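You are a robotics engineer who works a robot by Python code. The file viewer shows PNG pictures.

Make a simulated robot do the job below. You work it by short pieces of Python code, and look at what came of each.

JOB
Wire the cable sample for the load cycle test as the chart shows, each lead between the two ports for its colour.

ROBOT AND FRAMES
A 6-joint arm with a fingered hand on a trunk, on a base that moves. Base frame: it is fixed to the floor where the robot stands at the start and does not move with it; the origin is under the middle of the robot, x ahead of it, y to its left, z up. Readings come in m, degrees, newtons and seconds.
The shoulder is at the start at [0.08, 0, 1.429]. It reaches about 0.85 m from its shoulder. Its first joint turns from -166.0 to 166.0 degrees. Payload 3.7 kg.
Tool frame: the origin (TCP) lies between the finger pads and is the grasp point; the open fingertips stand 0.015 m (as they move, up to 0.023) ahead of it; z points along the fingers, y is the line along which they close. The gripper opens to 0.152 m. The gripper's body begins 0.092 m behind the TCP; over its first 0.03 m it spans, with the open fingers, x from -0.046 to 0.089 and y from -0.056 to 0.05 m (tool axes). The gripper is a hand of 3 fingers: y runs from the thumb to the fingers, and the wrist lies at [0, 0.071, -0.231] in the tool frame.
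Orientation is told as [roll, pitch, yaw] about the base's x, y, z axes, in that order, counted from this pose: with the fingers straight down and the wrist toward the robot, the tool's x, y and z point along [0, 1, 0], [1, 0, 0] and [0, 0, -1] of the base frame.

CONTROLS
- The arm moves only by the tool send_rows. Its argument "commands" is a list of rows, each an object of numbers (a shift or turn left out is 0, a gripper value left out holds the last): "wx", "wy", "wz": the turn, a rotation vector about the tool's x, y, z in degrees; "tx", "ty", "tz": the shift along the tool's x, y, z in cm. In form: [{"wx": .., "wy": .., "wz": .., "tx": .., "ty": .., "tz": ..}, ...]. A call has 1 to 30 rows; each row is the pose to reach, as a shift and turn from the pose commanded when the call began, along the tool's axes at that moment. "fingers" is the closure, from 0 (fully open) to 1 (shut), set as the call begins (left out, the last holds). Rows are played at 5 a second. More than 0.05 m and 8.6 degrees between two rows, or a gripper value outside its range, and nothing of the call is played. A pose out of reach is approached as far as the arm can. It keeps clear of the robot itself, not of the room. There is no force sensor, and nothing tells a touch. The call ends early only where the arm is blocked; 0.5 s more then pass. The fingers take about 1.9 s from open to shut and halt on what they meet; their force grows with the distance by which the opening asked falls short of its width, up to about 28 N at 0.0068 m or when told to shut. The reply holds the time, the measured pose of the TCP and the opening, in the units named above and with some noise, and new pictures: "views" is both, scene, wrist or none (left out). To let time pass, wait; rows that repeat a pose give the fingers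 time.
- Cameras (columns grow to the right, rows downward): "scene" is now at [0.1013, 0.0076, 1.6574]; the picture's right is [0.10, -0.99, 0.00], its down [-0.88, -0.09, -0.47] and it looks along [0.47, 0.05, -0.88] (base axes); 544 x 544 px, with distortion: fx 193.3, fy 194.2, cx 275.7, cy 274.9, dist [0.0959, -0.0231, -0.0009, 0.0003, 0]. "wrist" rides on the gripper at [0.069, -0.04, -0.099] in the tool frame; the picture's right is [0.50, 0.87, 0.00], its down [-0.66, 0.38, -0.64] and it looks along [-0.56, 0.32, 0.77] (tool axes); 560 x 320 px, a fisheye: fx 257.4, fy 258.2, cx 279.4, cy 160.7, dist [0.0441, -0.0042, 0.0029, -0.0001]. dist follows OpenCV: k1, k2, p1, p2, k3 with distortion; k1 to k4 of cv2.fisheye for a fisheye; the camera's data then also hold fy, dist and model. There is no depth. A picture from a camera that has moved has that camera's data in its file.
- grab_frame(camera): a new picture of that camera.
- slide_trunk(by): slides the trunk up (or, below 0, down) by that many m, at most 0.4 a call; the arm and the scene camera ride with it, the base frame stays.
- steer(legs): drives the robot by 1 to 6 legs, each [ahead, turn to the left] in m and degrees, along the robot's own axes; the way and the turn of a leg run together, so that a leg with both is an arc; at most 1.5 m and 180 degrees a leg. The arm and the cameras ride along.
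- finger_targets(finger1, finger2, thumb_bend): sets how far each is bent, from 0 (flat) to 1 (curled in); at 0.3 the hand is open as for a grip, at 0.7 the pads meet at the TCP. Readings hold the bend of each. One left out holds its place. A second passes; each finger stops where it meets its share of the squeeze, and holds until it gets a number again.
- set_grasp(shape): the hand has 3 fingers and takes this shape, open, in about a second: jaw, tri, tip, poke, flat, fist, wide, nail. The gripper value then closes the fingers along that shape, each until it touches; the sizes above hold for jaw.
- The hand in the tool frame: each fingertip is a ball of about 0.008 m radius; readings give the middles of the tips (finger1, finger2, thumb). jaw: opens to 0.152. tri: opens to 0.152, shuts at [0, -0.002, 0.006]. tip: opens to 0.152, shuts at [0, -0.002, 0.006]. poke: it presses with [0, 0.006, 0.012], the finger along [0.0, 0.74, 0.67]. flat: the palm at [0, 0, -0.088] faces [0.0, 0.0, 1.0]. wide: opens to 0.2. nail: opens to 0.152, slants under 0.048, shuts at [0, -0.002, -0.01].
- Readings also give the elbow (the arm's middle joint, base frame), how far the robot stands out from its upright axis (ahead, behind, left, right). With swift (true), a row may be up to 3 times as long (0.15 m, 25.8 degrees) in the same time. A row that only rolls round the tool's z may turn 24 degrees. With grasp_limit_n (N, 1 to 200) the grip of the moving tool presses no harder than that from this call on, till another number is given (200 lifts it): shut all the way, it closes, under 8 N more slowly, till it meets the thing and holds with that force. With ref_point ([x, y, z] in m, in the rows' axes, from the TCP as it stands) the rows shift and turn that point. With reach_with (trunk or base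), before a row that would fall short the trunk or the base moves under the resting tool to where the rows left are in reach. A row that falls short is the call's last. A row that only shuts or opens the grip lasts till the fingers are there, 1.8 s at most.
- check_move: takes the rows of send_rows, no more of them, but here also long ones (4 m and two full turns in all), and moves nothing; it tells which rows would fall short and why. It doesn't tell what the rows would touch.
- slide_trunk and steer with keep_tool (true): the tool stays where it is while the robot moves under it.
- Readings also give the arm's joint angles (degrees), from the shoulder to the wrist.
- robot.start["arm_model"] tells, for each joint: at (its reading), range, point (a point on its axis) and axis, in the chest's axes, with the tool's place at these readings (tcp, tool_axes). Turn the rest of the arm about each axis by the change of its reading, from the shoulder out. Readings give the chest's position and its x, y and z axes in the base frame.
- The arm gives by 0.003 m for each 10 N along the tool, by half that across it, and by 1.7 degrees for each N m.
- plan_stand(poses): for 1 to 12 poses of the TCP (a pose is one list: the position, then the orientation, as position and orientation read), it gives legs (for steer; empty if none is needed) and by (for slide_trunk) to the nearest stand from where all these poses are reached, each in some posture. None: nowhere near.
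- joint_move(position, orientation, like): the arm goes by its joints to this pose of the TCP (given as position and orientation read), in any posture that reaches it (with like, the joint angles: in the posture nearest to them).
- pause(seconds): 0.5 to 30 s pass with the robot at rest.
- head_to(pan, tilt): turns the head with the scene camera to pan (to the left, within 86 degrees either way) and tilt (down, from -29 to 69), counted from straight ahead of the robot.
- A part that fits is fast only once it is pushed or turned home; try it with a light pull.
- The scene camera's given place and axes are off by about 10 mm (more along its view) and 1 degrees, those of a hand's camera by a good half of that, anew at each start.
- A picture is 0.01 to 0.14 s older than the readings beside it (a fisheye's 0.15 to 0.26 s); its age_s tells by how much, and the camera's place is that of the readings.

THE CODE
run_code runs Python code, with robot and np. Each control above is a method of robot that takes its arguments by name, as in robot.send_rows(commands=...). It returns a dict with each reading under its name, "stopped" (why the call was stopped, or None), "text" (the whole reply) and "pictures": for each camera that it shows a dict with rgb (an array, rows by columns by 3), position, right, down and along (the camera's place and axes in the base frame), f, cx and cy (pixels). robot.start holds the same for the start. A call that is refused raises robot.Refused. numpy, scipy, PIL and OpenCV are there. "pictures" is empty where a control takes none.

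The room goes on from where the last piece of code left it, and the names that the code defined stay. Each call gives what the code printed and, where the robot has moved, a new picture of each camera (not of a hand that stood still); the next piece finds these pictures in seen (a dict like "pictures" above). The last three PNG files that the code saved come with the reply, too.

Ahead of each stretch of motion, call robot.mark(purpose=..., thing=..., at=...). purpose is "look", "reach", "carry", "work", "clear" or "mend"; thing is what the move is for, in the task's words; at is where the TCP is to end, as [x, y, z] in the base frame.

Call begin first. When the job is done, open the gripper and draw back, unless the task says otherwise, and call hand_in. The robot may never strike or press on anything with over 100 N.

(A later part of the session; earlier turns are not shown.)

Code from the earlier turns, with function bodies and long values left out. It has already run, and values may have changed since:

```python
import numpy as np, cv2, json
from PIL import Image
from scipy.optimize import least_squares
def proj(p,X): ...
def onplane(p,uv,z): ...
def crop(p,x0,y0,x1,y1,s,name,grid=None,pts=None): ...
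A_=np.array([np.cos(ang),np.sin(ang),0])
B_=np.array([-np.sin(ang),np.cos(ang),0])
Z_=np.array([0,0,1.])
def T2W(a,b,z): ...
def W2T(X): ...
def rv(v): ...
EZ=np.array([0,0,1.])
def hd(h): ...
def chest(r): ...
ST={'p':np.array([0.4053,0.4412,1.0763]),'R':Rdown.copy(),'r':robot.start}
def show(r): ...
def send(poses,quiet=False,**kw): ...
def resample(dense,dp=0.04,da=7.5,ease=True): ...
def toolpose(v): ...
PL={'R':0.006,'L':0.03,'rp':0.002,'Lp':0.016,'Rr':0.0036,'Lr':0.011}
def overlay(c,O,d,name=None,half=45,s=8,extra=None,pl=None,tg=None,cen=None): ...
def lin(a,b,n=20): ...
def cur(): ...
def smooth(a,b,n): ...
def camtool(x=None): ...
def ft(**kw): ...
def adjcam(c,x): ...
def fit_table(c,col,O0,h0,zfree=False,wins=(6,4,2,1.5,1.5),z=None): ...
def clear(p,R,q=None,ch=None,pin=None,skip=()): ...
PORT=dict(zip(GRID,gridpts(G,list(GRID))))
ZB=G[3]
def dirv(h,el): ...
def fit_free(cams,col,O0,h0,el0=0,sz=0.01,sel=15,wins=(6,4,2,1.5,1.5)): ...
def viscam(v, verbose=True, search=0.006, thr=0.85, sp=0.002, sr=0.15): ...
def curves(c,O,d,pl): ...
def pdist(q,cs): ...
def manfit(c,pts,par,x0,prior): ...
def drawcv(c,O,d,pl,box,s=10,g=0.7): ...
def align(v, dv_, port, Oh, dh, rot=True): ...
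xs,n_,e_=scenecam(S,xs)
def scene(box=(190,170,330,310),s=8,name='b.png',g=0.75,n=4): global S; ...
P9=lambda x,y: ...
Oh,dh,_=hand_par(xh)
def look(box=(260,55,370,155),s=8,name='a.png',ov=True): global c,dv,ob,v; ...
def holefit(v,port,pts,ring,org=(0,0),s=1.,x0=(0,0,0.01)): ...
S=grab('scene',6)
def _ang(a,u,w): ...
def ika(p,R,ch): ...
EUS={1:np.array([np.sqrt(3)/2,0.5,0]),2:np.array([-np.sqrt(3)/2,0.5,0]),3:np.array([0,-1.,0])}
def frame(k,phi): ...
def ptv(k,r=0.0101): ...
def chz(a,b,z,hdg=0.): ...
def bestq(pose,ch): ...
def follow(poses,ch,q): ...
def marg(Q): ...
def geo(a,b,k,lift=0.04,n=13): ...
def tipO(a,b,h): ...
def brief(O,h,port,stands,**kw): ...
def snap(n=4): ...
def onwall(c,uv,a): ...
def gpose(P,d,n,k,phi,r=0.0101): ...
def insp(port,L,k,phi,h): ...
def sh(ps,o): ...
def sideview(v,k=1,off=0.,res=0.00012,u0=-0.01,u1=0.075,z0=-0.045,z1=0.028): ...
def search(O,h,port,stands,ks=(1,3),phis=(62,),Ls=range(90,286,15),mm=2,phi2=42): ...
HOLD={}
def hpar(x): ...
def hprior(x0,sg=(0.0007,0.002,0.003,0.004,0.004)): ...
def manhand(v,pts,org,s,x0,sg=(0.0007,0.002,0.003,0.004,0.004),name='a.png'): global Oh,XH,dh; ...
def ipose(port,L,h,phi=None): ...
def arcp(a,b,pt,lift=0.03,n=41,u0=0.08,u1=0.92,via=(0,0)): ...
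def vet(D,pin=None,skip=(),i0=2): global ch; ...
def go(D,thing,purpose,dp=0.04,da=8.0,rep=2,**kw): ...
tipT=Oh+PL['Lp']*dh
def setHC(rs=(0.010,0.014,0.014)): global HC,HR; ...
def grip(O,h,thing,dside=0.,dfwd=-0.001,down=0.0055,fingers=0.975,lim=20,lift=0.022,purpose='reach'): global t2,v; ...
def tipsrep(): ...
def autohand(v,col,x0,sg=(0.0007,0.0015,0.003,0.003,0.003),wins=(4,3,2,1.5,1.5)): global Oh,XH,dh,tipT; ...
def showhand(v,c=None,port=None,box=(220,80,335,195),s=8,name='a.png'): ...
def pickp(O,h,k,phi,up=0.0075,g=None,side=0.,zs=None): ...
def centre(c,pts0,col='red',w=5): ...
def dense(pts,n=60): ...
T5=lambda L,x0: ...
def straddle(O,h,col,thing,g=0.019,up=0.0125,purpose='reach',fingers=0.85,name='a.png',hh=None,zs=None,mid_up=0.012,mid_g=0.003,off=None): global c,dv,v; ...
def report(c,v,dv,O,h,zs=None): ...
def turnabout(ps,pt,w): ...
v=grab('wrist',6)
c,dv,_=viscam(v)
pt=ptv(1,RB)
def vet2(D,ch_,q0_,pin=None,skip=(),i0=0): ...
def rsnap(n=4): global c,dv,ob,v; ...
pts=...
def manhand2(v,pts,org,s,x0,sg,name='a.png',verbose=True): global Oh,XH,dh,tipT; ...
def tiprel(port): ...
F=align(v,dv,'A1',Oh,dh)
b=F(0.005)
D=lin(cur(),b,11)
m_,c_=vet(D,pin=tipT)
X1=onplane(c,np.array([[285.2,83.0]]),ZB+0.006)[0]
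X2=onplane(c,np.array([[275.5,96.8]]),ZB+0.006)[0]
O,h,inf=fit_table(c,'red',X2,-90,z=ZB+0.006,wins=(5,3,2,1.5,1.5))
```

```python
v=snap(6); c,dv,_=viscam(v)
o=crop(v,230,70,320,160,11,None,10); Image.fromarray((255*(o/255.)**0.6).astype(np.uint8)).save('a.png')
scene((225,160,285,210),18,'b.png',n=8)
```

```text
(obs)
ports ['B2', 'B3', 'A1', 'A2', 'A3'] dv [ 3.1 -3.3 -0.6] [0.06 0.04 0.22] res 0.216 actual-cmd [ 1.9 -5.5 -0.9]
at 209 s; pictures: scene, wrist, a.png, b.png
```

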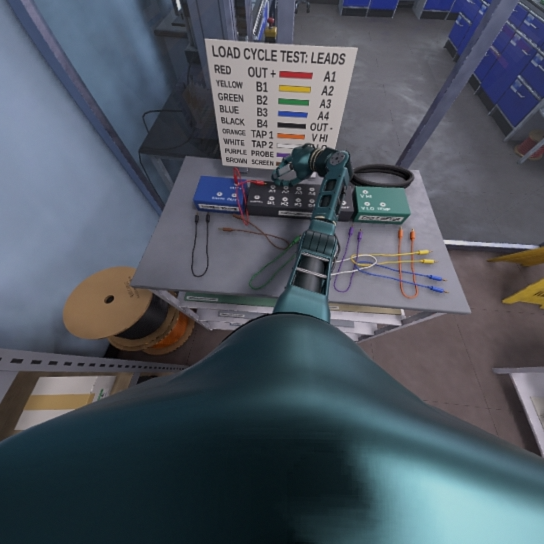

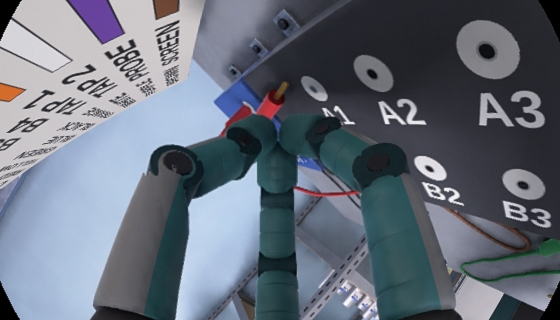

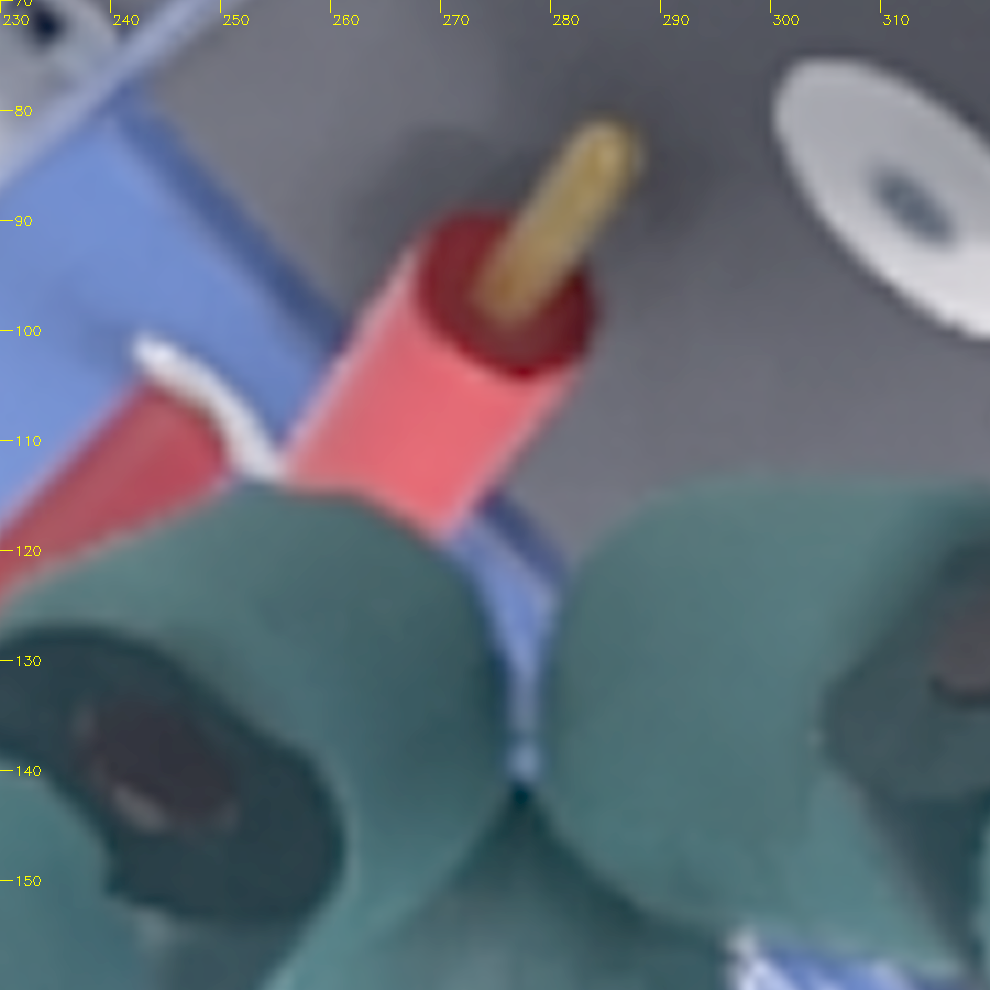

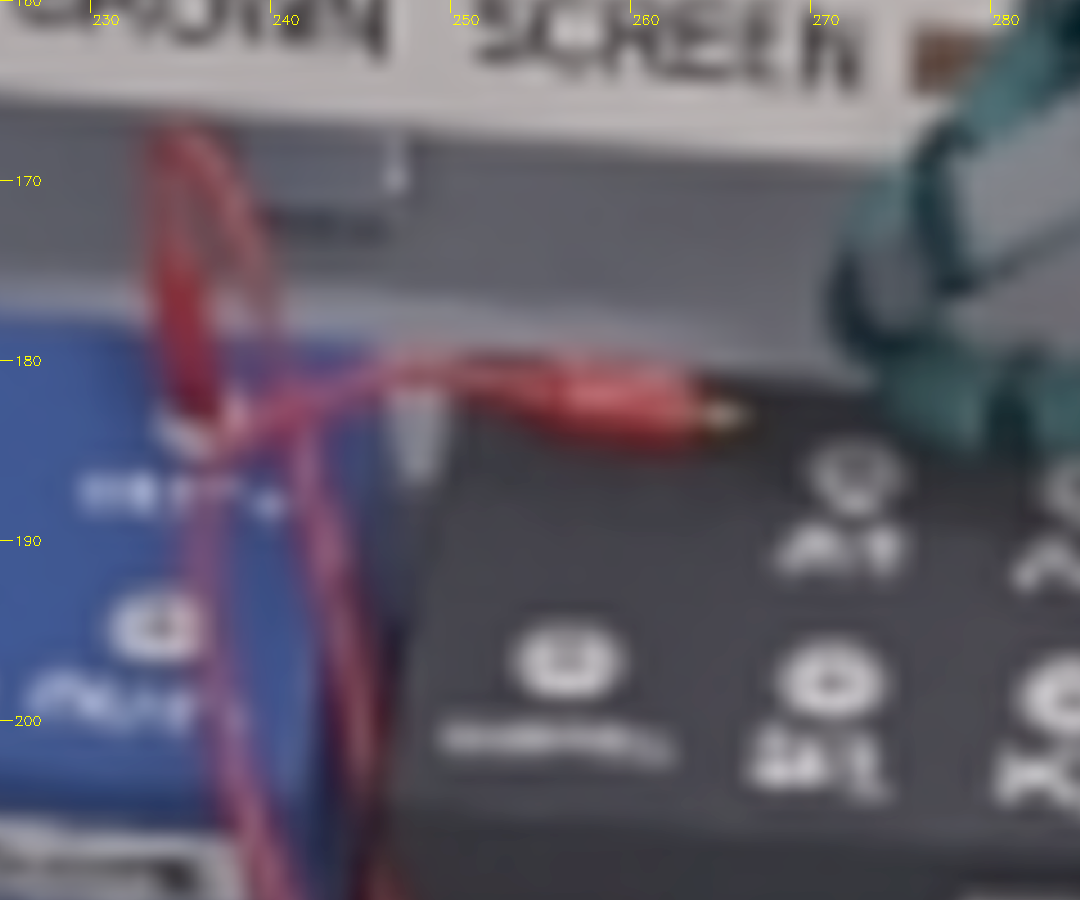

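```python
pts={'front':[(455,212),(420,250),(425,305),(470,355),(530,378),(585,345),(597,300)],'side':[(400,268),(340,368),(290,448),(570,385),(510,465),(455,535)],'pin':[(560,152),(520,212),(488,268),(627,197),(582,257),(547,307)],'apex':[(590,122),(620,124),(643,155)]}
P_={k:[(230+q[0]/11,70+q[1]/11) for q in pts[k]] for k in pts}
par=lambda x:(T2W(x[0],x[1],x[2]),dirv(x[3]*1000,x[4]*1000),PL)
def pri(x):
    O_,d_,_=par(x); return np.array([((O_+0.016*d_)[2]-ZB-0.002)/0.0005])
x=manfit(c,P_,par,np.array([0.76,0.53,0.881,-0.085,-0.02]),pri); O,d_,_=par(x); print(W2T(O),W2T(O+0.018*d_),W2T(O-0.0283*d_),W2T(O-0.045*d_))
Image.fromarray(drawcv(c,O,d_,PL,np.array([230,70,320,160]),8)).save('a.png')
Sc=adjcam(S,xs); print(proj(Sc,np.array([O+0.018*d_,O,O-0.0283*d_,O-0.045*d_,PORT['A1'],PORT['SCREEN'],PORT['B1']])).round(1))
```

```text
manfit [762.  523.4 880.7 -72.5 -19.2] sd [0.2 1.1 0.4 0.4 1.3] rms 0.43
[0.762  0.5234 0.8807] [0.7671 0.5072 0.8748] [0.7539 0.5489 0.89  ] [0.7492 0.564  0.8954]
[[268.  183.5]
 [263.7 182.7]
 [256.6 181.3]
 [252.3 180.5]
 [272.6 186.2]
 [256.5 196.5]
 [271.2 197.6]]
at 209 s; pictures: a.png
```

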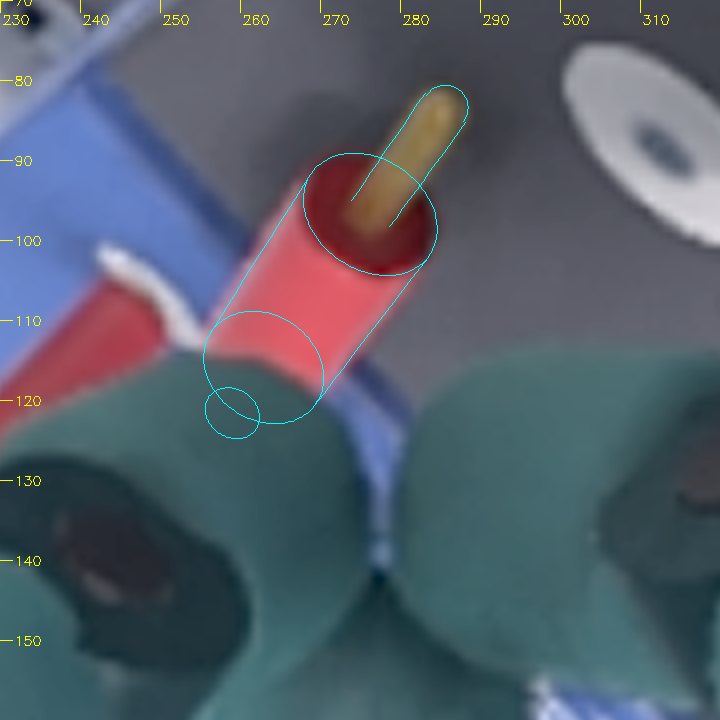

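```python
def cpose(P,d,k,phi,roll=0.,r=0.0101,nup=0.0):
    d=d/np.linalg.norm(d); n=Z_-d*d[2]; n/=np.linalg.norm(n); n=rv(np.radians(roll)*d)@n; Fr=frame(k,phi); R=np.array([np.cross(n,d),n,d]).T@Fr.T
    return P-R@(-r/2*EUS[k]+0.0065*EZ+nup*Fr[:,1]),R
ch=chest(ST['r']); setHC((0.018,0.018,0.018)); Pc=O-0.039*d_
for phi in (30,36,42):
  for dhh in (0,8):
    for roll in (-10,0,10,20,30):
        ps=cpose(Pc,dirv(-72.5+dhh,-19),1,phi,roll); q,m=bestq(ps,ch)
        if m>0: print(phi,dhh,roll,round(m),q.round(),clear(*ps,q,ch))
```

```text
30 0 10 22 [-24.  66.   0.  40. -24. -66. 150.] {'table': (56, 6), 'box': (3, 6), 'chart': (11, 19), 'plugs': (14, 16)}
30 0 20 17 [-25.  59.   0.  54. -28. -64. 155.] {'table': (54, 6), 'box': (0, 6), 'chart': (29, 19), 'plugs': (18, 16)}
30 0 30 9 [-26.  53.   0.  61. -34. -60. 163.] {'table': (49, 8), 'box': (-4, 8), 'chart': (39, 14), 'plugs': (21, 16)}
30 8 0 32 [-22.  70.   0.  34. -14. -69. 135.] {'table': (59, 6), 'box': (6, 6), 'chart': (3, 19), 'plugs': (3, 16)}
30 8 10 33 [-23.  61.   0.  52. -16. -70. 139.] {'table': (56, 6), 'box': (3, 6), 'chart': (17, 19), 'plugs': (7, 16)}
30 8 20 28 [-23.  54.   0.  63. -19. -66. 144.] {'table': (54, 6), 'box': (0, 6), 'chart': (34, 19), 'plugs': (12, 16)}
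30 8 30 21 [-24.  49.   0.  70. -24. -60. 151.] {'table': (49, 8), 'box': (-4, 8), 'chart': (42, 14), 'plugs': (17, 16)}
36 0 10 24 [-22.  65.   0.  45. -16. -68. 148.] {'table': (56, 6), 'box': (3, 6), 'chart': (8, 19), 'plugs': (17, 16)}
36 0 20 19 [-22.  57.   0.  59. -20. -66. 153.] {'table': (54, 6), 'box': (1, 6), 'chart': (27, 19), 'plugs': (21, 16)}
36 0 30 13 [-23.  51.   0.  67. -26. -61. 159.] {'table': (51, 8), 'box': (-2, 8), 'chart': (39, 14), 'plugs': (25, 16)}
36 8 0 31 [-20.  72.   0.  33.  -8. -70. 134.] {'table': (59, 6), 'box': (6, 6), 'chart': (-3, 19), 'plugs': (6, 16)}
36 8 10 34 [-20.  61.   0.  54.  -9. -72. 138.] {'table': (56, 6), 'box': (3, 6), 'chart': (13, 19), 'plugs': (11, 16)}
36 8 20 30 [-21.  54.   0.  66. -12. -68. 142.] {'table': (54, 6), 'box': (1, 6), 'chart': (31, 19), 'plugs': (16, 16)}
36 8 30 24 [-21.  48.   0.  74. -16. -61. 148.] {'table': (51, 8), 'box': (-2, 8), 'chart': (43, 14), 'plugs': (21, 16)}
42 0 10 26 [-19.  65.   0.  48.  -9. -70. 146.] {'table': (57, 6), 'box': (4, 6), 'chart': (5, 19), 'plugs': (21, 16)}
42 0 20 21 [-20.  57.   0.  63. -13. -68. 151.] {'table': (54, 6), 'box': (1, 6), 'chart': (25, 19), 'plugs': (25, 16)}
42 0 30 16 [-21.  50.   0.  72. -18. -62. 156.] {'table': (52, 6), 'box': (-1, 6), 'chart': (40, 14), 'plugs': (28, 16)}
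42 8 0 29 [-18.  74.   0.  31.  -1. -70. 134.] {'table': (60, 6), 'box': (6, 6), 'chart': (-8, 19), 'plugs': (10, 16)}
42 8 10 35 [-18.  62.   0.  55.  -2. -73. 137.] {'table': (57, 6), 'box': (4, 6), 'chart': (9, 19), 'plugs': (15, 16)}
42 8 20 31 [-18.  54.   0.  68.  -4. -69. 141.] {'table': (54, 6), 'box': (1, 6), 'chart': (27, 19), 'plugs': (20, 16)}
42 8 30 26 [-19.  48.   0.  77.  -7. -63. 146.] {'table': (52, 6), 'box': (-1, 6), 'chart': (43, 14), 'plugs': (25, 16)}
at 209 s; pictures: none, as the robot has not moved
```

```python
cA=c; ptsA=P_
PHI=37; K_=1; Pc=O-0.040*d_; off=0.002*A_+0.002*B_
g_=sh(cpose(Pc,d_,1,PHI,14,nup=-0.004),off); nW=g_[1]@frame(1,PHI)[:,1]
pre=(g_[0]+0.022*nW,g_[1]); setHC((0.019,0.019,0.019))
D=arcp(cur(),pre,pt,lift=0.015,n=41,u0=0.05,u1=0.9,via=(-0.03*A_,-0.025*A_))[:-1]+lin(pre,g_,8); m_,c_=vet(D)
if m_>2 and c_>=2:
    rs=resample(D[:41],dp=0.035,da=8)+resample(D[40:],dp=0.012)
    robot.mark(purpose='mend',thing='red lead second plug',at=g_[0].tolist()); send(rs+[g_]*3,fingers=0.86); tipsrep(); rsnap(4)
    Image.fromarray(drawcv(c,O,d_,PL,np.array([215,65,345,195]),7)).save('a.png')
```

```text
q end [-21.  61.   0.  54. -16. -70. 149.] margin 2.2 min|q6| 62.0 {'table': (59, 6, 47), 'box': (6, 6, 47), 'chart': (15, 19, 2), 'plugs': (21, 16, 47)}
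t 212.4 stopped None tcp [0.746  0.5539 0.9044] err mm [-0.5 -1.  -1. ] rot [ 0.1 -0.2 -0. ] q [-21.3, 61.0, 0.0, 54.5, -16.0, -69.8, 148.7] w 0.0215 bend [0.65, 0.65, 0.65] chz 1.1508
tips [[16.1, 9.5, 5.8], [-16.7, 8.2, 6.2], [0.3, -18.7, 5.7]] gap 31.8
ports ['SCREEN', 'B3', 'B4', 'TAP2', 'PROBE', 'VLO', 'TEMP', 'A1', 'A2', 'A3', 'A4', 'TAP1', 'OUT-'] dv [1.1 0.2 1.4] [-0.03  0.02  0.01] res 0.075 actual-cmd [1.2 1.  1.4]
frames (4, 4)
at 212 s; pictures: scene, wrist, a.png
```

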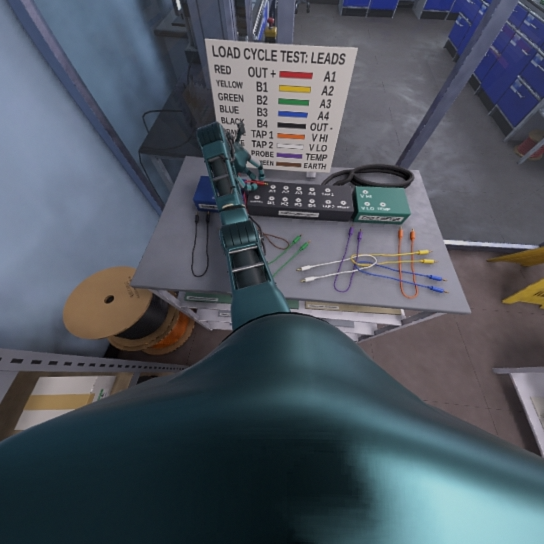

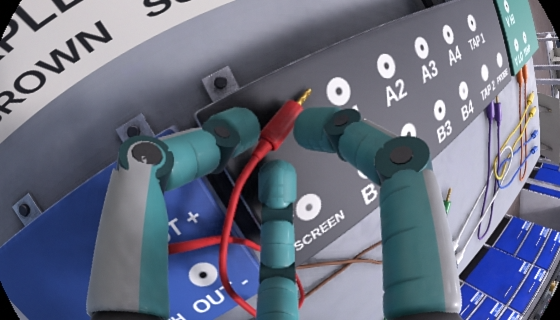

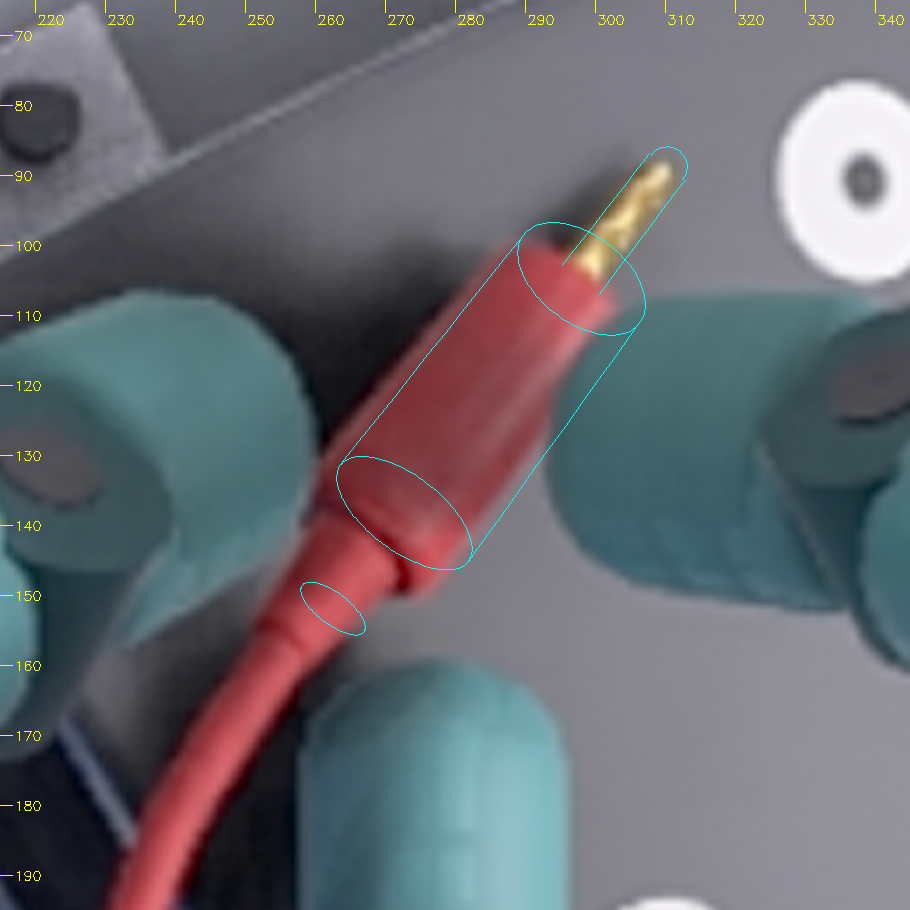

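```python
ptsB={'side':[(480,270),(420,345),(350,435),(440,570)],'front':[(520,243),(555,250),(600,283),(613,305)],'back':[(410,592),(385,545),(345,512)],'pin':[(625,195),(590,245),(655,215),(615,265)],'apex':[(655,163),(668,168)],'rel':[(265,625),(300,655)]}
PB={k:[(215+q[0]/7,65+q[1]/7) for q in ptsB[k]] for k in ptsB}
def fit2(views,x0,prior=None):
    par=lambda x:(T2W(x[0],x[1],x[2]),dirv(x[3]*1000,x[4]*1000),PL)
    def res(x):
        r=[]
        for c_,P in views:
            cv=curves(c_,*par(x)); r+=[pdist(np.array(q),cv[k])/0.5 for k in P for q in P[k]]
        return np.r_[r,prior(x) if prior else []]
    s=least_squares(res,x0,x_scale=0.001,loss='soft_l1'); print((s.x*1000).round(1),'sd',(np.sqrt(np.diag(np.linalg.pinv(s.jac.T@s.jac)))*1000).round(1),'rms',np.sqrt(np.mean(s.fun**2)).round(2)*0.5); return par(s.x)[:2]
O1,d1=fit2([(c,PB)],x,pri); O2,d2=fit2([(c,PB),(cA,ptsA)],x)
def inhand(O,d,gs=(0.034,0.038,0.042,0.046)):
    p,R=toolpose(v); p=p+dv[:3]; R=rv(dv[3:])@R; Fr=frame(K_,PHI); Pg=-0.00505*EUS[K_]+0.0065*EZ
    print('axis pts (s,n,d) rel closed pinch',[(g,((R.T@(O-g*d-p)-Pg)@Fr*1000).round(1).tolist()) for g in gs],'dir',np.degrees((R.T@d)@Fr)[:2].round(1))
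inhand(O1,d1); inhand(O2,d2)
Image.fromarray(drawcv(c,O2,d2,PL,np.array([215,65,345,195]),7)).save('a.png')
```

```text
[760.9 525.1 878.4 -72.  -11.4] sd [0.2 0.5 0.9 0.8 2.6] rms 0.835
[761.3 525.9 879.7 -72.5 -15.4] sd [0.1 0.2 0.2 0.4 0.9] rms 0.99
axis pts (s,n,d) rel closed pinch [(0.034, [-2.0, -12.7, 5.0]), (0.038, [-2.2, -13.2, 1.1]), (0.042, [-2.4, -13.8, -2.9]), (0.046, [-2.5, -14.3, -6.9])] dir [2.4 7.4]
axis pts (s,n,d) rel closed pinch [(0.034, [-0.2, -9.7, 3.8]), (0.038, [-0.3, -9.9, -0.2]), (0.042, [-0.4, -10.2, -4.2]), (0.046, [-0.4, -10.5, -8.2])] dir [0.9 3.6]
at 212 s; pictures: a.png
```

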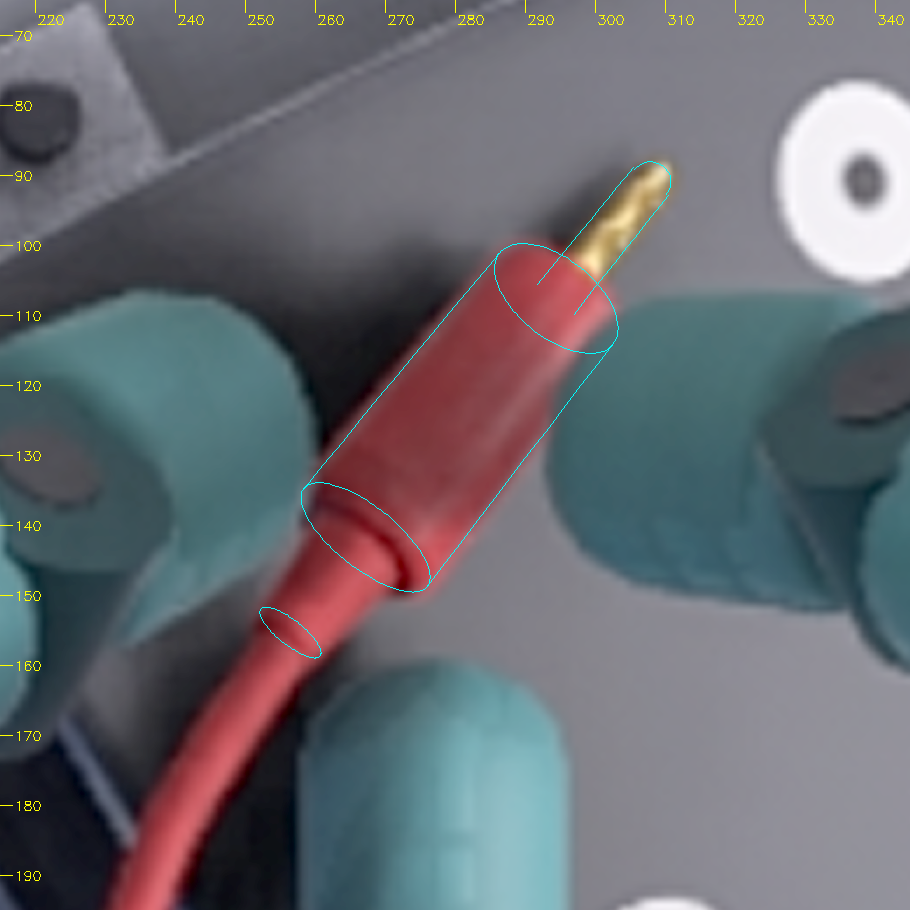

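```python
rsnap(8)
O3,d3,inf=fit_free([c],'red',O2,-72.5,-15,sz=0.003,wins=(3,2,1.5,1.5)); inhand(O3,d3); print('tip z',(O3+0.016*d3)[2]-ZB)
O4,d4,inf=fit_free([c,cA],'red',O2,-72.5,-15,sz=0.003,wins=(3,2,1.5,1.5)); inhand(O4,d4); print('tip z',(O4+0.016*d4)[2]-ZB)
p,R=toolpose(v); t_=np.array(v['r']['fingertips']); print('tip reading centres',W2T(p+dv[:3]+t_@R.T)-[0,0,ZB])
Image.fromarray(drawcv(c,O4,d4,PL,np.array([215,65,345,195]),7)).save('a.png')
```

```text
ports ['SCREEN', 'B3', 'B4', 'TAP2', 'PROBE', 'VLO', 'TEMP', 'A1', 'A2', 'A3', 'A4', 'TAP1', 'OUT-'] dv [1.1 0.2 1.4] [-0.03  0.02  0.01] res 0.072 actual-cmd [1.2 1.  1.5]
frames (13, 1)
fit [0.7609 0.5248 0.8779] h,el [-71.2 -12.2] sd [0.2 0.4 0.9 0.4 1.1] 42 0.28
axis pts (s,n,d) rel closed pinch [(0.034, [-2.5, -12.6, 5.4]), (0.038, [-2.7, -13.0, 1.5]), (0.042, [-2.9, -13.5, -2.5]), (0.046, [-3.1, -13.9, -6.5])] dir [3.  6.5]
tip z 0.0014775801959492352
fit [0.7615 0.5252 0.88  ] h,el [-72.8 -17.3] sd [0.1 0.2 0.1 0.2 0.5] 85 0.4
axis pts (s,n,d) rel closed pinch [(0.034, [0.3, -8.1, 4.3]), (0.038, [0.3, -8.2, 0.3]), (0.042, [0.2, -8.3, -3.7]), (0.046, [0.2, -8.5, -7.7])] dir [0.2 1.8]
tip z 0.0022318502695928277
tip reading centres [[0.7503 0.5372 0.0391]
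 [0.7342 0.5583 0.0197]
 [0.7643 0.5643 0.0282]]
at 212 s; pictures: a.png
```

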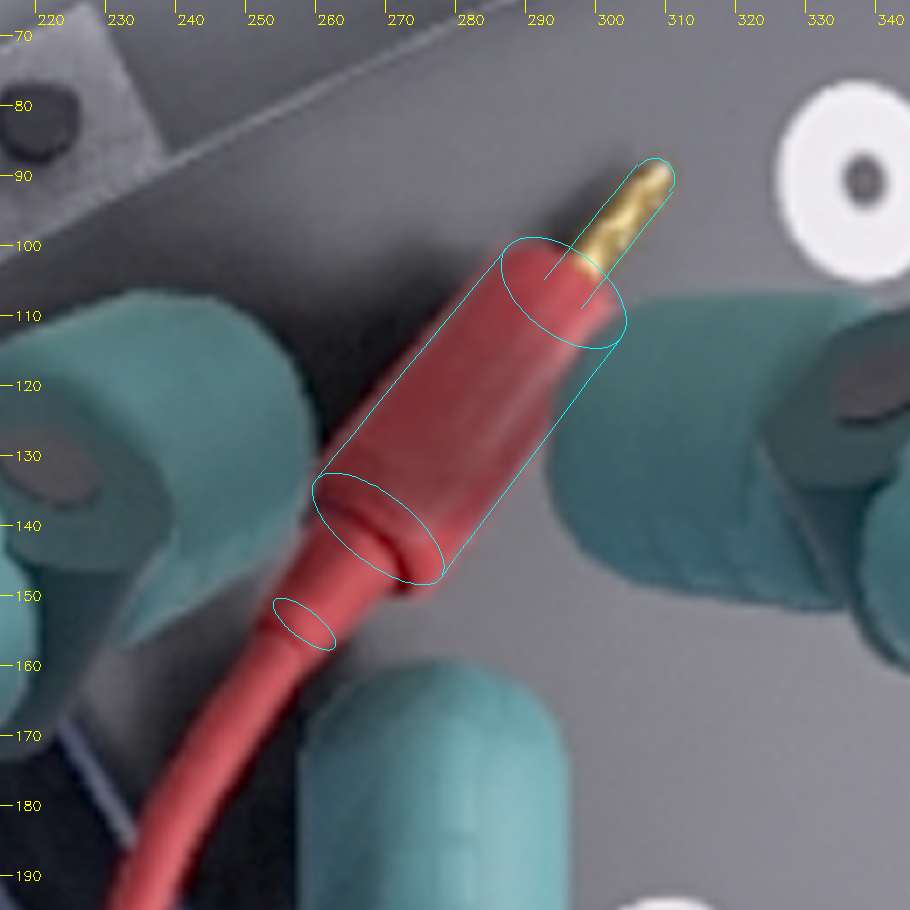

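```python
print('box corner',W2T(onplane(c,np.array([[198,108.]]),ZB)[0]))
cB=c
p_,R_=cur(); Fw=R_@frame(1,PHI); t2=(p_+Fw@np.array([-0.0012,-0.0108,-0.0060]),R_)
robot.mark(purpose='reach',thing='red lead second plug',at=t2[0].tolist())
send([(p_+Fw@np.array([-0.001,-0.004,-0.005]),R_),t2,t2,t2],fingers=0.895); tipsrep(); rsnap(6)
O5,d5,inf=fit_free([c],'red',O3,-71.5,-13,sz=0.003,wins=(4,3,2,1.5,1.5)); inhand(O5,d5); print('tip z',(O5+0.016*d5)[2]-ZB)
O6,d6,inf=fit_free([c,cB],'red',O3,-71.5,-13,sz=0.003,wins=(3,2,1.5,1.5)); inhand(O6,d6); print('tip z',(O6+0.016*d6)[2]-ZB)
p,R=toolpose(v); t_=np.array(v['r']['fingertips']); print('tip reading centres',W2T(p+dv[:3]+t_@R.T)-[0,0,ZB])
Image.fromarray(drawcv(c,O6,d6,PL,np.array([215,65,345,195]),7)).save('a.png')
```

```text
box corner [0.7867 0.5756 0.873 ]
t 213.7 stopped None tcp [0.7447 0.563  0.8952] err mm [-0.4 -1.1 -2. ] rot [ 0.1 -0.2 -0.2] q [-22.2, 60.7, 0.0, 53.1, -16.8, -68.4, 150.1] w 0.017 bend [0.66, 0.66, 0.65] chz 1.1508
tips [[13.6, 8.8, 6.0], [-14.1, 7.2, 5.9], [0.2, -19.1, 7.1]] gap 30.0
ports ['SCREEN', 'B2', 'B3', 'B4', 'TAP2', 'PROBE', 'VLO', 'TEMP', 'A1', 'A2', 'A3', 'A4', 'TAP1', 'OUT-'] dv [1.  0.9 1. ] [-0.03 -0.02  0.04] res 0.111 actual-cmd [0.6 1.2 0.8]
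frames (11, 5)
fit [0.7629 0.5281 0.8817] h,el [-69.3 -10.1] sd [0.2 0.6 1.2 0.3 0.9] 43 0.16
axis pts (s,n,d) rel closed pinch [(0.034, [1.5, 0.0, 8.1]), (0.038, [1.1, -0.6, 4.2]), (0.042, [0.8, -1.1, 0.2]), (0.046, [0.4, -1.7, -3.7])] dir [5.3 8.1]
tip z 0.005895662926496348
fit [0.7606 0.5244 0.8753] h,el [-69.9  -9.1] sd [0.2 0.4 0.9 0.5 1.3] 79 1.01
axis pts (s,n,d) rel closed pinch [(0.034, [-2.8, -4.9, 13.0]), (0.038, [-3.1, -5.5, 9.0]), (0.042, [-3.5, -6.2, 5.1]), (0.046, [-3.8, -6.8, 1.2])] dir [5.  9.2]
tip z -0.0002540235355676934
tip reading centres [[0.7477 0.5485 0.0285]
 [0.7343 0.5668 0.0125]
 [0.7631 0.5733 0.0181]]
at 214 s; pictures: scene, wrist, a.png
```

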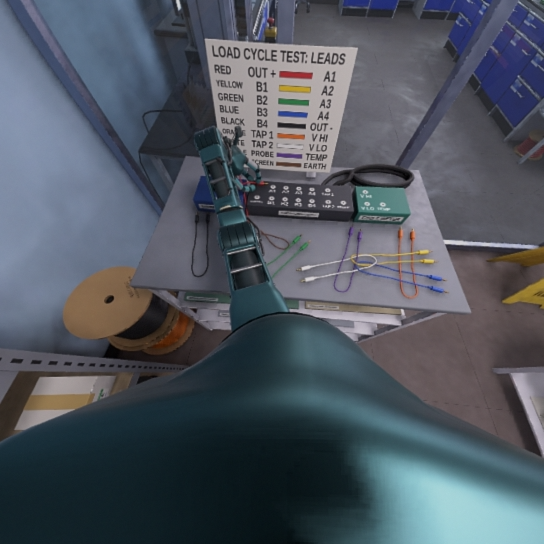

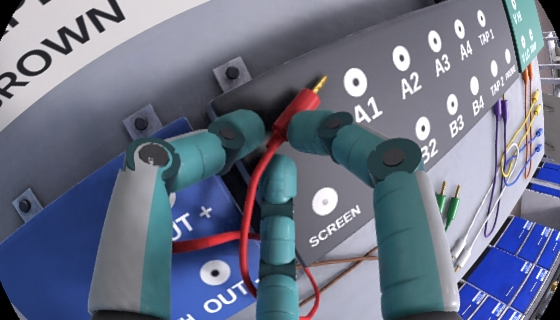

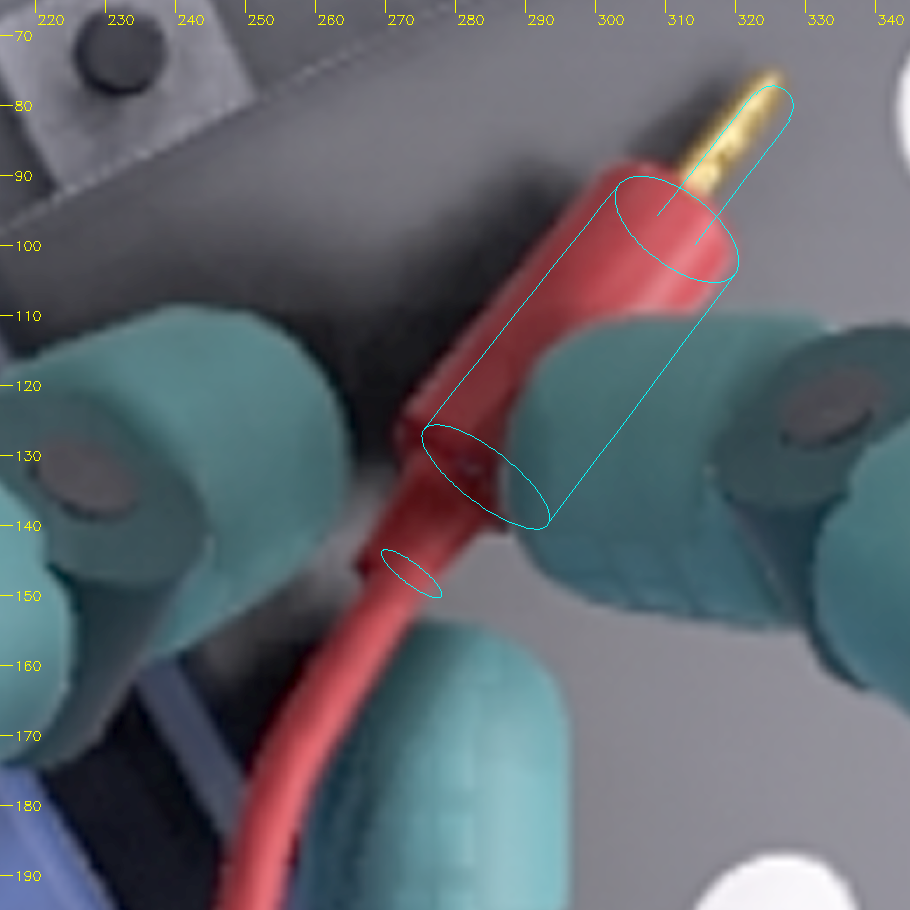

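```python
p_,R_=cur(); t2=(p_+Fw@np.array([-0.0007,-0.0022,-0.0005]),R_)
robot.mark(purpose='reach',thing='red lead second plug',at=t2[0].tolist())
ft(finger2=0.68,thumb_bend=0.68); send([t2,t2]); tipsrep()
ft(finger2=0.705,thumb_bend=0.705); tipsrep()
t3=(t2[0]+0.02*Z_-0.008*A_,t2[1])
robot.mark(purpose='carry',thing='red lead second plug',at=t3[0].tolist())
send(smooth(t2,t3,3)+[t3]*3); tipsrep(); HOLD.update(k=K_,phi=PHI); rsnap(4)
o=crop(v,230,60,360,190,7,None,10); Image.fromarray((255*(o/255.)**0.7).astype(np.uint8)).save('a.png')
```

```text
t 214.6 stopped None tcp [0.7447 0.5631 0.8948] err mm [-0.3 -1.  -2.4] rot [-0.  -0.2 -0.2] q [-22.3, 60.8, 0.0, 52.9, -16.9, -68.4, 150.2] w 0.0105 bend [0.66, 0.68, 0.68] chz 1.1508
tips r,z [(0.0173, 0.006), (0.0122, 0.0067), (0.0135, 0.0052)]
t 215.1 stopped None tcp [0.7449 0.5639 0.8941] err mm [ 0.3 -1.4 -1.1] rot [ 0.  -0.3 -0.2] q [-22.3, 60.7, 0.0, 52.6, -17.0, -68.0, 150.4] w 0.0104 bend [0.66, 0.68, 0.68] chz 1.1508
tips [[15.1, 8.4, 6.0], [-10.0, 6.2, 6.2], [-0.6, -11.8, 6.3]] gap 20.3
t 216.4 stopped None tcp [0.7446 0.5638 0.8936] err mm [ 0.1 -1.5 -1.6] rot [ 0.1 -0.1 -0.1] q [-22.3, 60.7, 0.0, 52.7, -17.0, -68.1, 150.4] w 0.0093 bend [0.65, 0.69, 0.7] chz 1.1508
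tips r,z [(0.0171, 0.0069), (0.0099, 0.0071), (0.0096, 0.007)]
tips [[14.7, 8.8, 6.9], [-8.8, 4.5, 7.1], [0.0, -9.6, 7.0]] gap 16.6
t 217.7 stopped None tcp [0.7365 0.5655 0.9141] err mm [ 0.   0.2 -1.1] rot [ 0.1 -0.2 -0. ] q [-22.7, 60.5, 0.0, 57.8, -16.7, -72.8, 149.1] w 0.0084 bend [0.65, 0.69, 0.7] chz 1.1508
tips [[14.7, 8.8, 6.9], [-8.6, 5.3, 8.1], [0.4, -9.5, 8.1]] gap 17.3
ports ['SCREEN', 'B2', 'B3', 'B4', 'TAP2', 'PROBE', 'VLO', 'TEMP', 'A1', 'A2', 'A3', 'A4', 'TAP1', 'OUT-'] dv [1.6 1.6 0.8] [ 0.07 -0.02 -0.03] res 0.156 actual-cmd [0.9 1.1 0.8]
frames (7, 4)
at 218 s; pictures: scene, wrist, a.png
```

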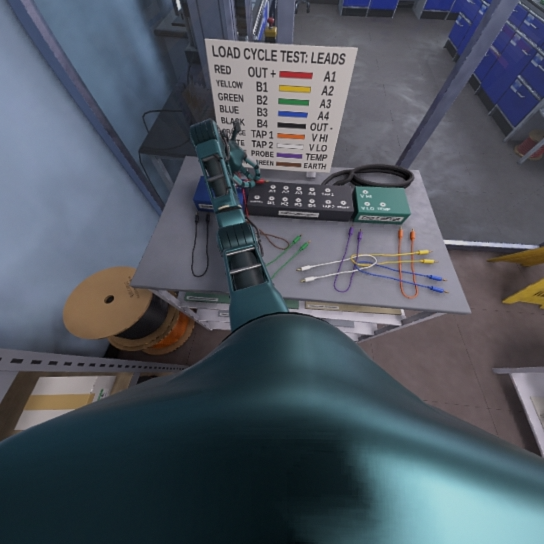

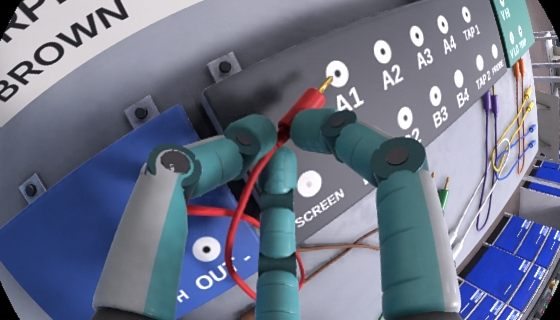

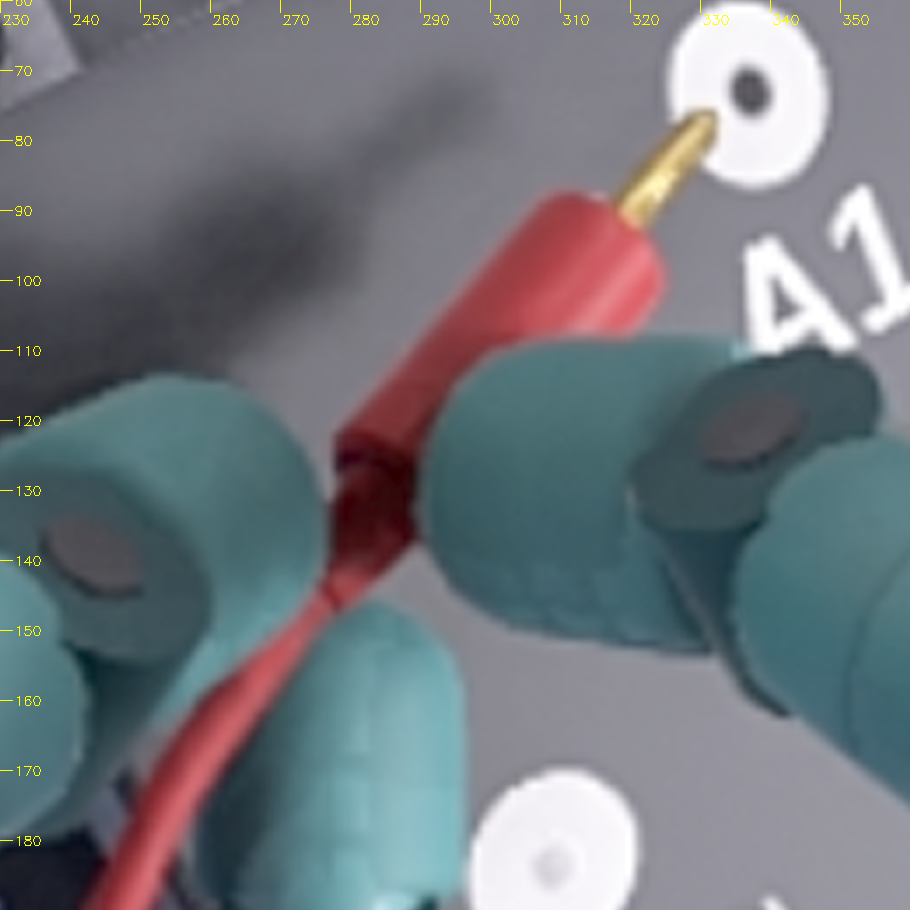

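```python
rsnap(6)
inf=autohand(v,'red',(0.0,0.002,0.042,0.006,0.004),sg=(0.001,0.002,0.004,0.008,0.006),wins=(8,6,4,3,2,1.5,1.5)); showhand(v,box=(235,60,350,175))
setHC((0.017,0.010,0.010)); off=0.0015*A_-0.005*B_
for L in (250,254,258):
    b=sh(ipose('A1',L,0.010),off); D=arcp(cur(),b,pt,lift=0.015,n=41,u0=0.08,u1=0.88,via=(-0.012*A_,-0.03*A_)); print(L,end=' '); vet(D,pin=tipT); vet(lin(b,sh(ipose('A1',L,-0.028),off),6),i0=0)
```

```text
ports ['SCREEN', 'B2', 'B3', 'B4', 'TAP2', 'PROBE', 'VLO', 'TEMP', 'A1', 'A2', 'A3', 'A4', 'TAP1', 'OUT-'] dv [1.6 1.6 0.8] [ 0.07 -0.01 -0.03] res 0.159 actual-cmd [0.9 1.1 0.8]
frames (11, 3)
hand fit [-0.5  2.5 46.   8.3  2.3] sd [0.6 1.  0.7 0.7 0.4] 40 0.09
250 q end [ 10.  57.   0.  61.  48. -65. 179.] margin -9.4 min|q6| 65.0 {'table': (61, 24, 40), 'box': (8, 24, 40), 'chart': (18, 19, 40), 'plugs': (28, 15, 2)}
q end [ 10.  54.   0.  58.  50. -61. 174.] margin -6.7 min|q6| 61.0 {'table': (59, 2, 5), 'box': (6, 2, 5), 'chart': (18, 19, 0), 'plugs': (116, 6, 5)}
254 q end [ 10.  60.   0.  54.  52. -65. 173.] margin -3.9 min|q6| 65.0 {'table': (61, 24, 40), 'box': (8, 24, 40), 'chart': (8, 19, 40), 'plugs': (28, 15, 2)}
q end [ 10.  58.   0.  51.  54. -62. 168.] margin -0.6 min|q6| 62.0 {'table': (59, 2, 5), 'box': (6, 2, 5), 'chart': (8, 19, 0), 'plugs': (117, 6, 4)}
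258 q end [ 11.  64.   0.  46.  57. -66. 166.] margin 1.4 min|q6| 66.0 {'table': (61, 24, 40), 'box': (8, 24, 40), 'chart': (-1, 19, 40), 'plugs': (27, 15, 2)}
q end [ 11.  62.   0.  42.  59. -63. 160.] margin 6.2 min|q6| 63.0 {'table': (59, 2, 5), 'box': (6, 2, 5), 'chart': (-1, 19, 0), 'plugs': (118, 6, 4)}
at 218 s; pictures: a.png
```

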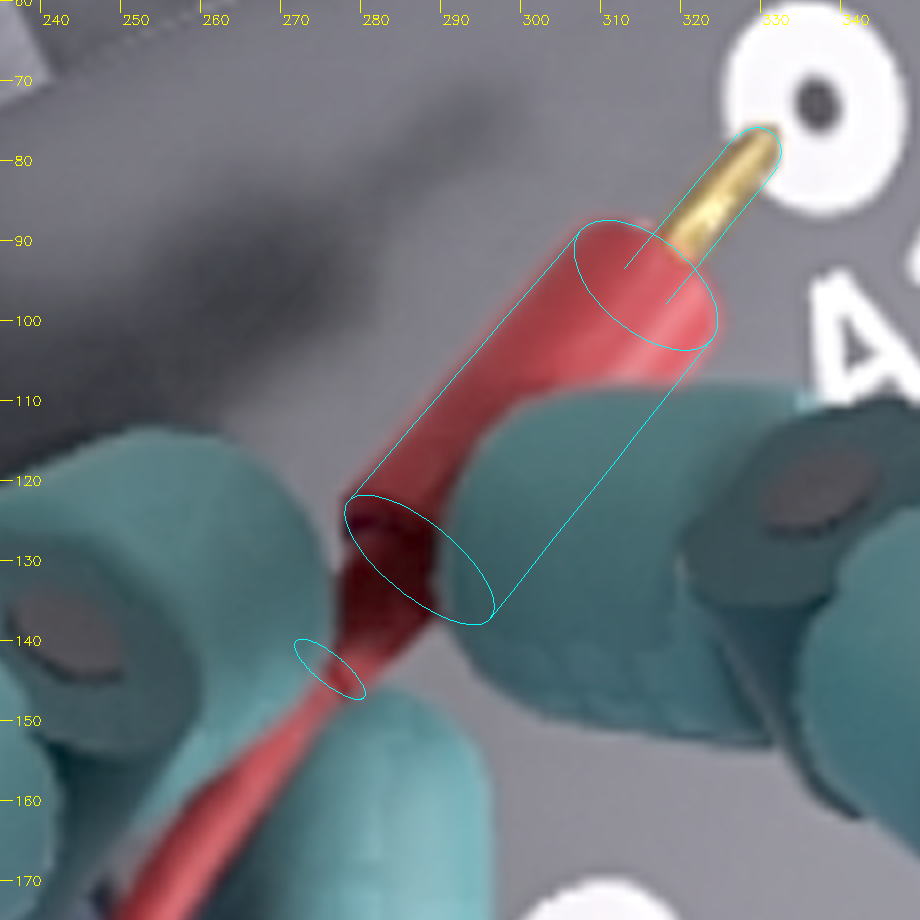

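```python
ch=chest(ST['r'])
for dz in (0.06,0.095,0.12):
  ch2=(ch[0]+dz*Z_,ch[1]); q_,m_=bestq(cur(),ch2); print(dz,m_)
  if m_<0: continue
  for L in (246,250,253):
    b=sh(ipose('A1',L,0.010),off); D=arcp(cur(),b,pt,lift=0.015,n=41,u0=0.08,u1=0.88,via=(-0.012*A_,-0.025*A_)); print(L,end=' '); vet2(D+lin(b,sh(ipose('A1',L,-0.028),off),6),ch2,q_)
```

```text
0.06 20.281386927054257
246 q end [  9.  49.   0.  58.  50. -53. 171.] margin -7.9 {'table': (59, 2, 46), 'box': (6, 2, 46), 'chart': (27, 19, 40), 'plugs': (20, 16, 0)}
250 q end [ 10.  52.   0.  51.  55. -55. 165.] margin -2.0 {'table': (59, 2, 46), 'box': (6, 2, 46), 'chart': (18, 19, 40), 'plugs': (20, 16, 0)}
253 q end [ 10.  55.   0.  45.  59. -56. 159.] margin 1.9 {'table': (59, 2, 46), 'box': (6, 2, 46), 'chart': (11, 19, 40), 'plugs': (20, 16, 0)}
0.095 18.194909278760093
246 q end [  9.  48.   0.  52.  54. -49. 165.] margin -3.0 {'table': (59, 2, 46), 'box': (6, 2, 46), 'chart': (27, 19, 40), 'plugs': (20, 16, 0)}
250 q end [ 10.  52.   0.  44.  60. -51. 157.] margin 2.4 {'table': (59, 2, 46), 'box': (6, 2, 46), 'chart': (18, 19, 40), 'plugs': (20, 16, 0)}
253 q end [ 10.  55.   0.  36.  64. -52. 150.] margin 5.9 {'table': (59, 2, 46), 'box': (6, 2, 46), 'chart': (11, 19, 40), 'plugs': (20, 16, 0)}
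0.12 16.293739730597423
246 q end [  9.  48.   0.  46.  58. -46. 158.] margin 0.6 {'table': (59, 2, 46), 'box': (6, 2, 46), 'chart': (27, 19, 40), 'plugs': (20, 16, 0)}
250 q end [ 10.  52.   0.  36.  65. -48. 149.] margin 5.5 {'table': (59, 2, 46), 'box': (6, 2, 46), 'chart': (18, 19, 40), 'plugs': (20, 16, 0)}
253 q end [ 10.  58.   0.  24.  71. -48. 139.] margin 8.7 {'table': (59, 2, 46), 'box': (6, 2, 46), 'chart': (11, 19, 40), 'plugs': (20, 16, 0)}
at 218 s; pictures: none, as the robot has not moved
```

```python
b=sh(ipose('A1',250,0.010),off)
robot.mark(purpose='carry',thing='red lead second plug',at=b[0].tolist())
r=robot.slide_trunk(by=0.11,keep_tool=True); ST['r']=r; show(r); tipsrep()
D=arcp(cur(),b,pt,lift=0.015,n=41,u0=0.08,u1=0.88,via=(-0.012*A_,-0.025*A_)); m_,c_=vet(D,pin=tipT)
if m_>2 and c_>4:
    go(D,'red lead second plug','carry',dp=0.03,da=8,rep=4); tipsrep(); rsnap(4)
    inf=autohand(v,'red',XH,sg=(0.0007,0.001,0.002,0.008,0.006),wins=(8,6,4,3,2,1.5,1.5)); showhand(v,c,'A1',box=(245,45,360,160)); tiprel('A1')
```

```text
t 219.9 stopped None tcp [0.7369 0.5651 0.9135] err mm [ 0.3 -0.2 -1.7] rot [ 0.1 -0.2 -0.1] q [-22.7, 54.5, 0.0, 46.8, -19.3, -56.7, 155.0] w 0.0084 bend [0.65, 0.69, 0.7] chz 1.2582
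tips [[14.7, 8.8, 6.9], [-8.6, 5.3, 8.1], [0.4, -9.5, 8.1]] gap 17.3
q end [ 10.  51.   0.  50.  56. -54. 163.] margin 3.8 min|q6| 54.0 {'table': (61, 24, 40), 'box': (8, 24, 40), 'chart': (18, 19, 40), 'plugs': (28, 15, 2)}
t 223.6 stopped None tcp [0.7526 0.4831 0.9465] err mm [ 0.9 -0.2 -2.1] rot [ 0.1 -0.1  0.1] q [9.9, 51.7, 0.0, 48.6, 56.3, -53.4, 162.3] w 0.0083 bend [0.65, 0.69, 0.7] chz 1.2579
tips [[14.7, 8.8, 6.9], [-8.6, 5.3, 8.1], [-0.2, -9.4, 7.9]] gap 16.9
ports ['B2', 'A1', 'A2'] dv [ 2.7 -3.8  0.4] [-0.01  0.02  0.06] res 0.162 actual-cmd [ 2.2 -4.2  0.8]
frames (5, 4)
hand fit [-1.1  1.7 47.3  9.2  4.7] sd [0.4 0.7 0.6 0.6 0.5] 41 0.45
tip rel port [2.5 0.  9.8] tilt deg [ 1.9 -1.6]
at 224 s; pictures: scene, wrist, a.png
```

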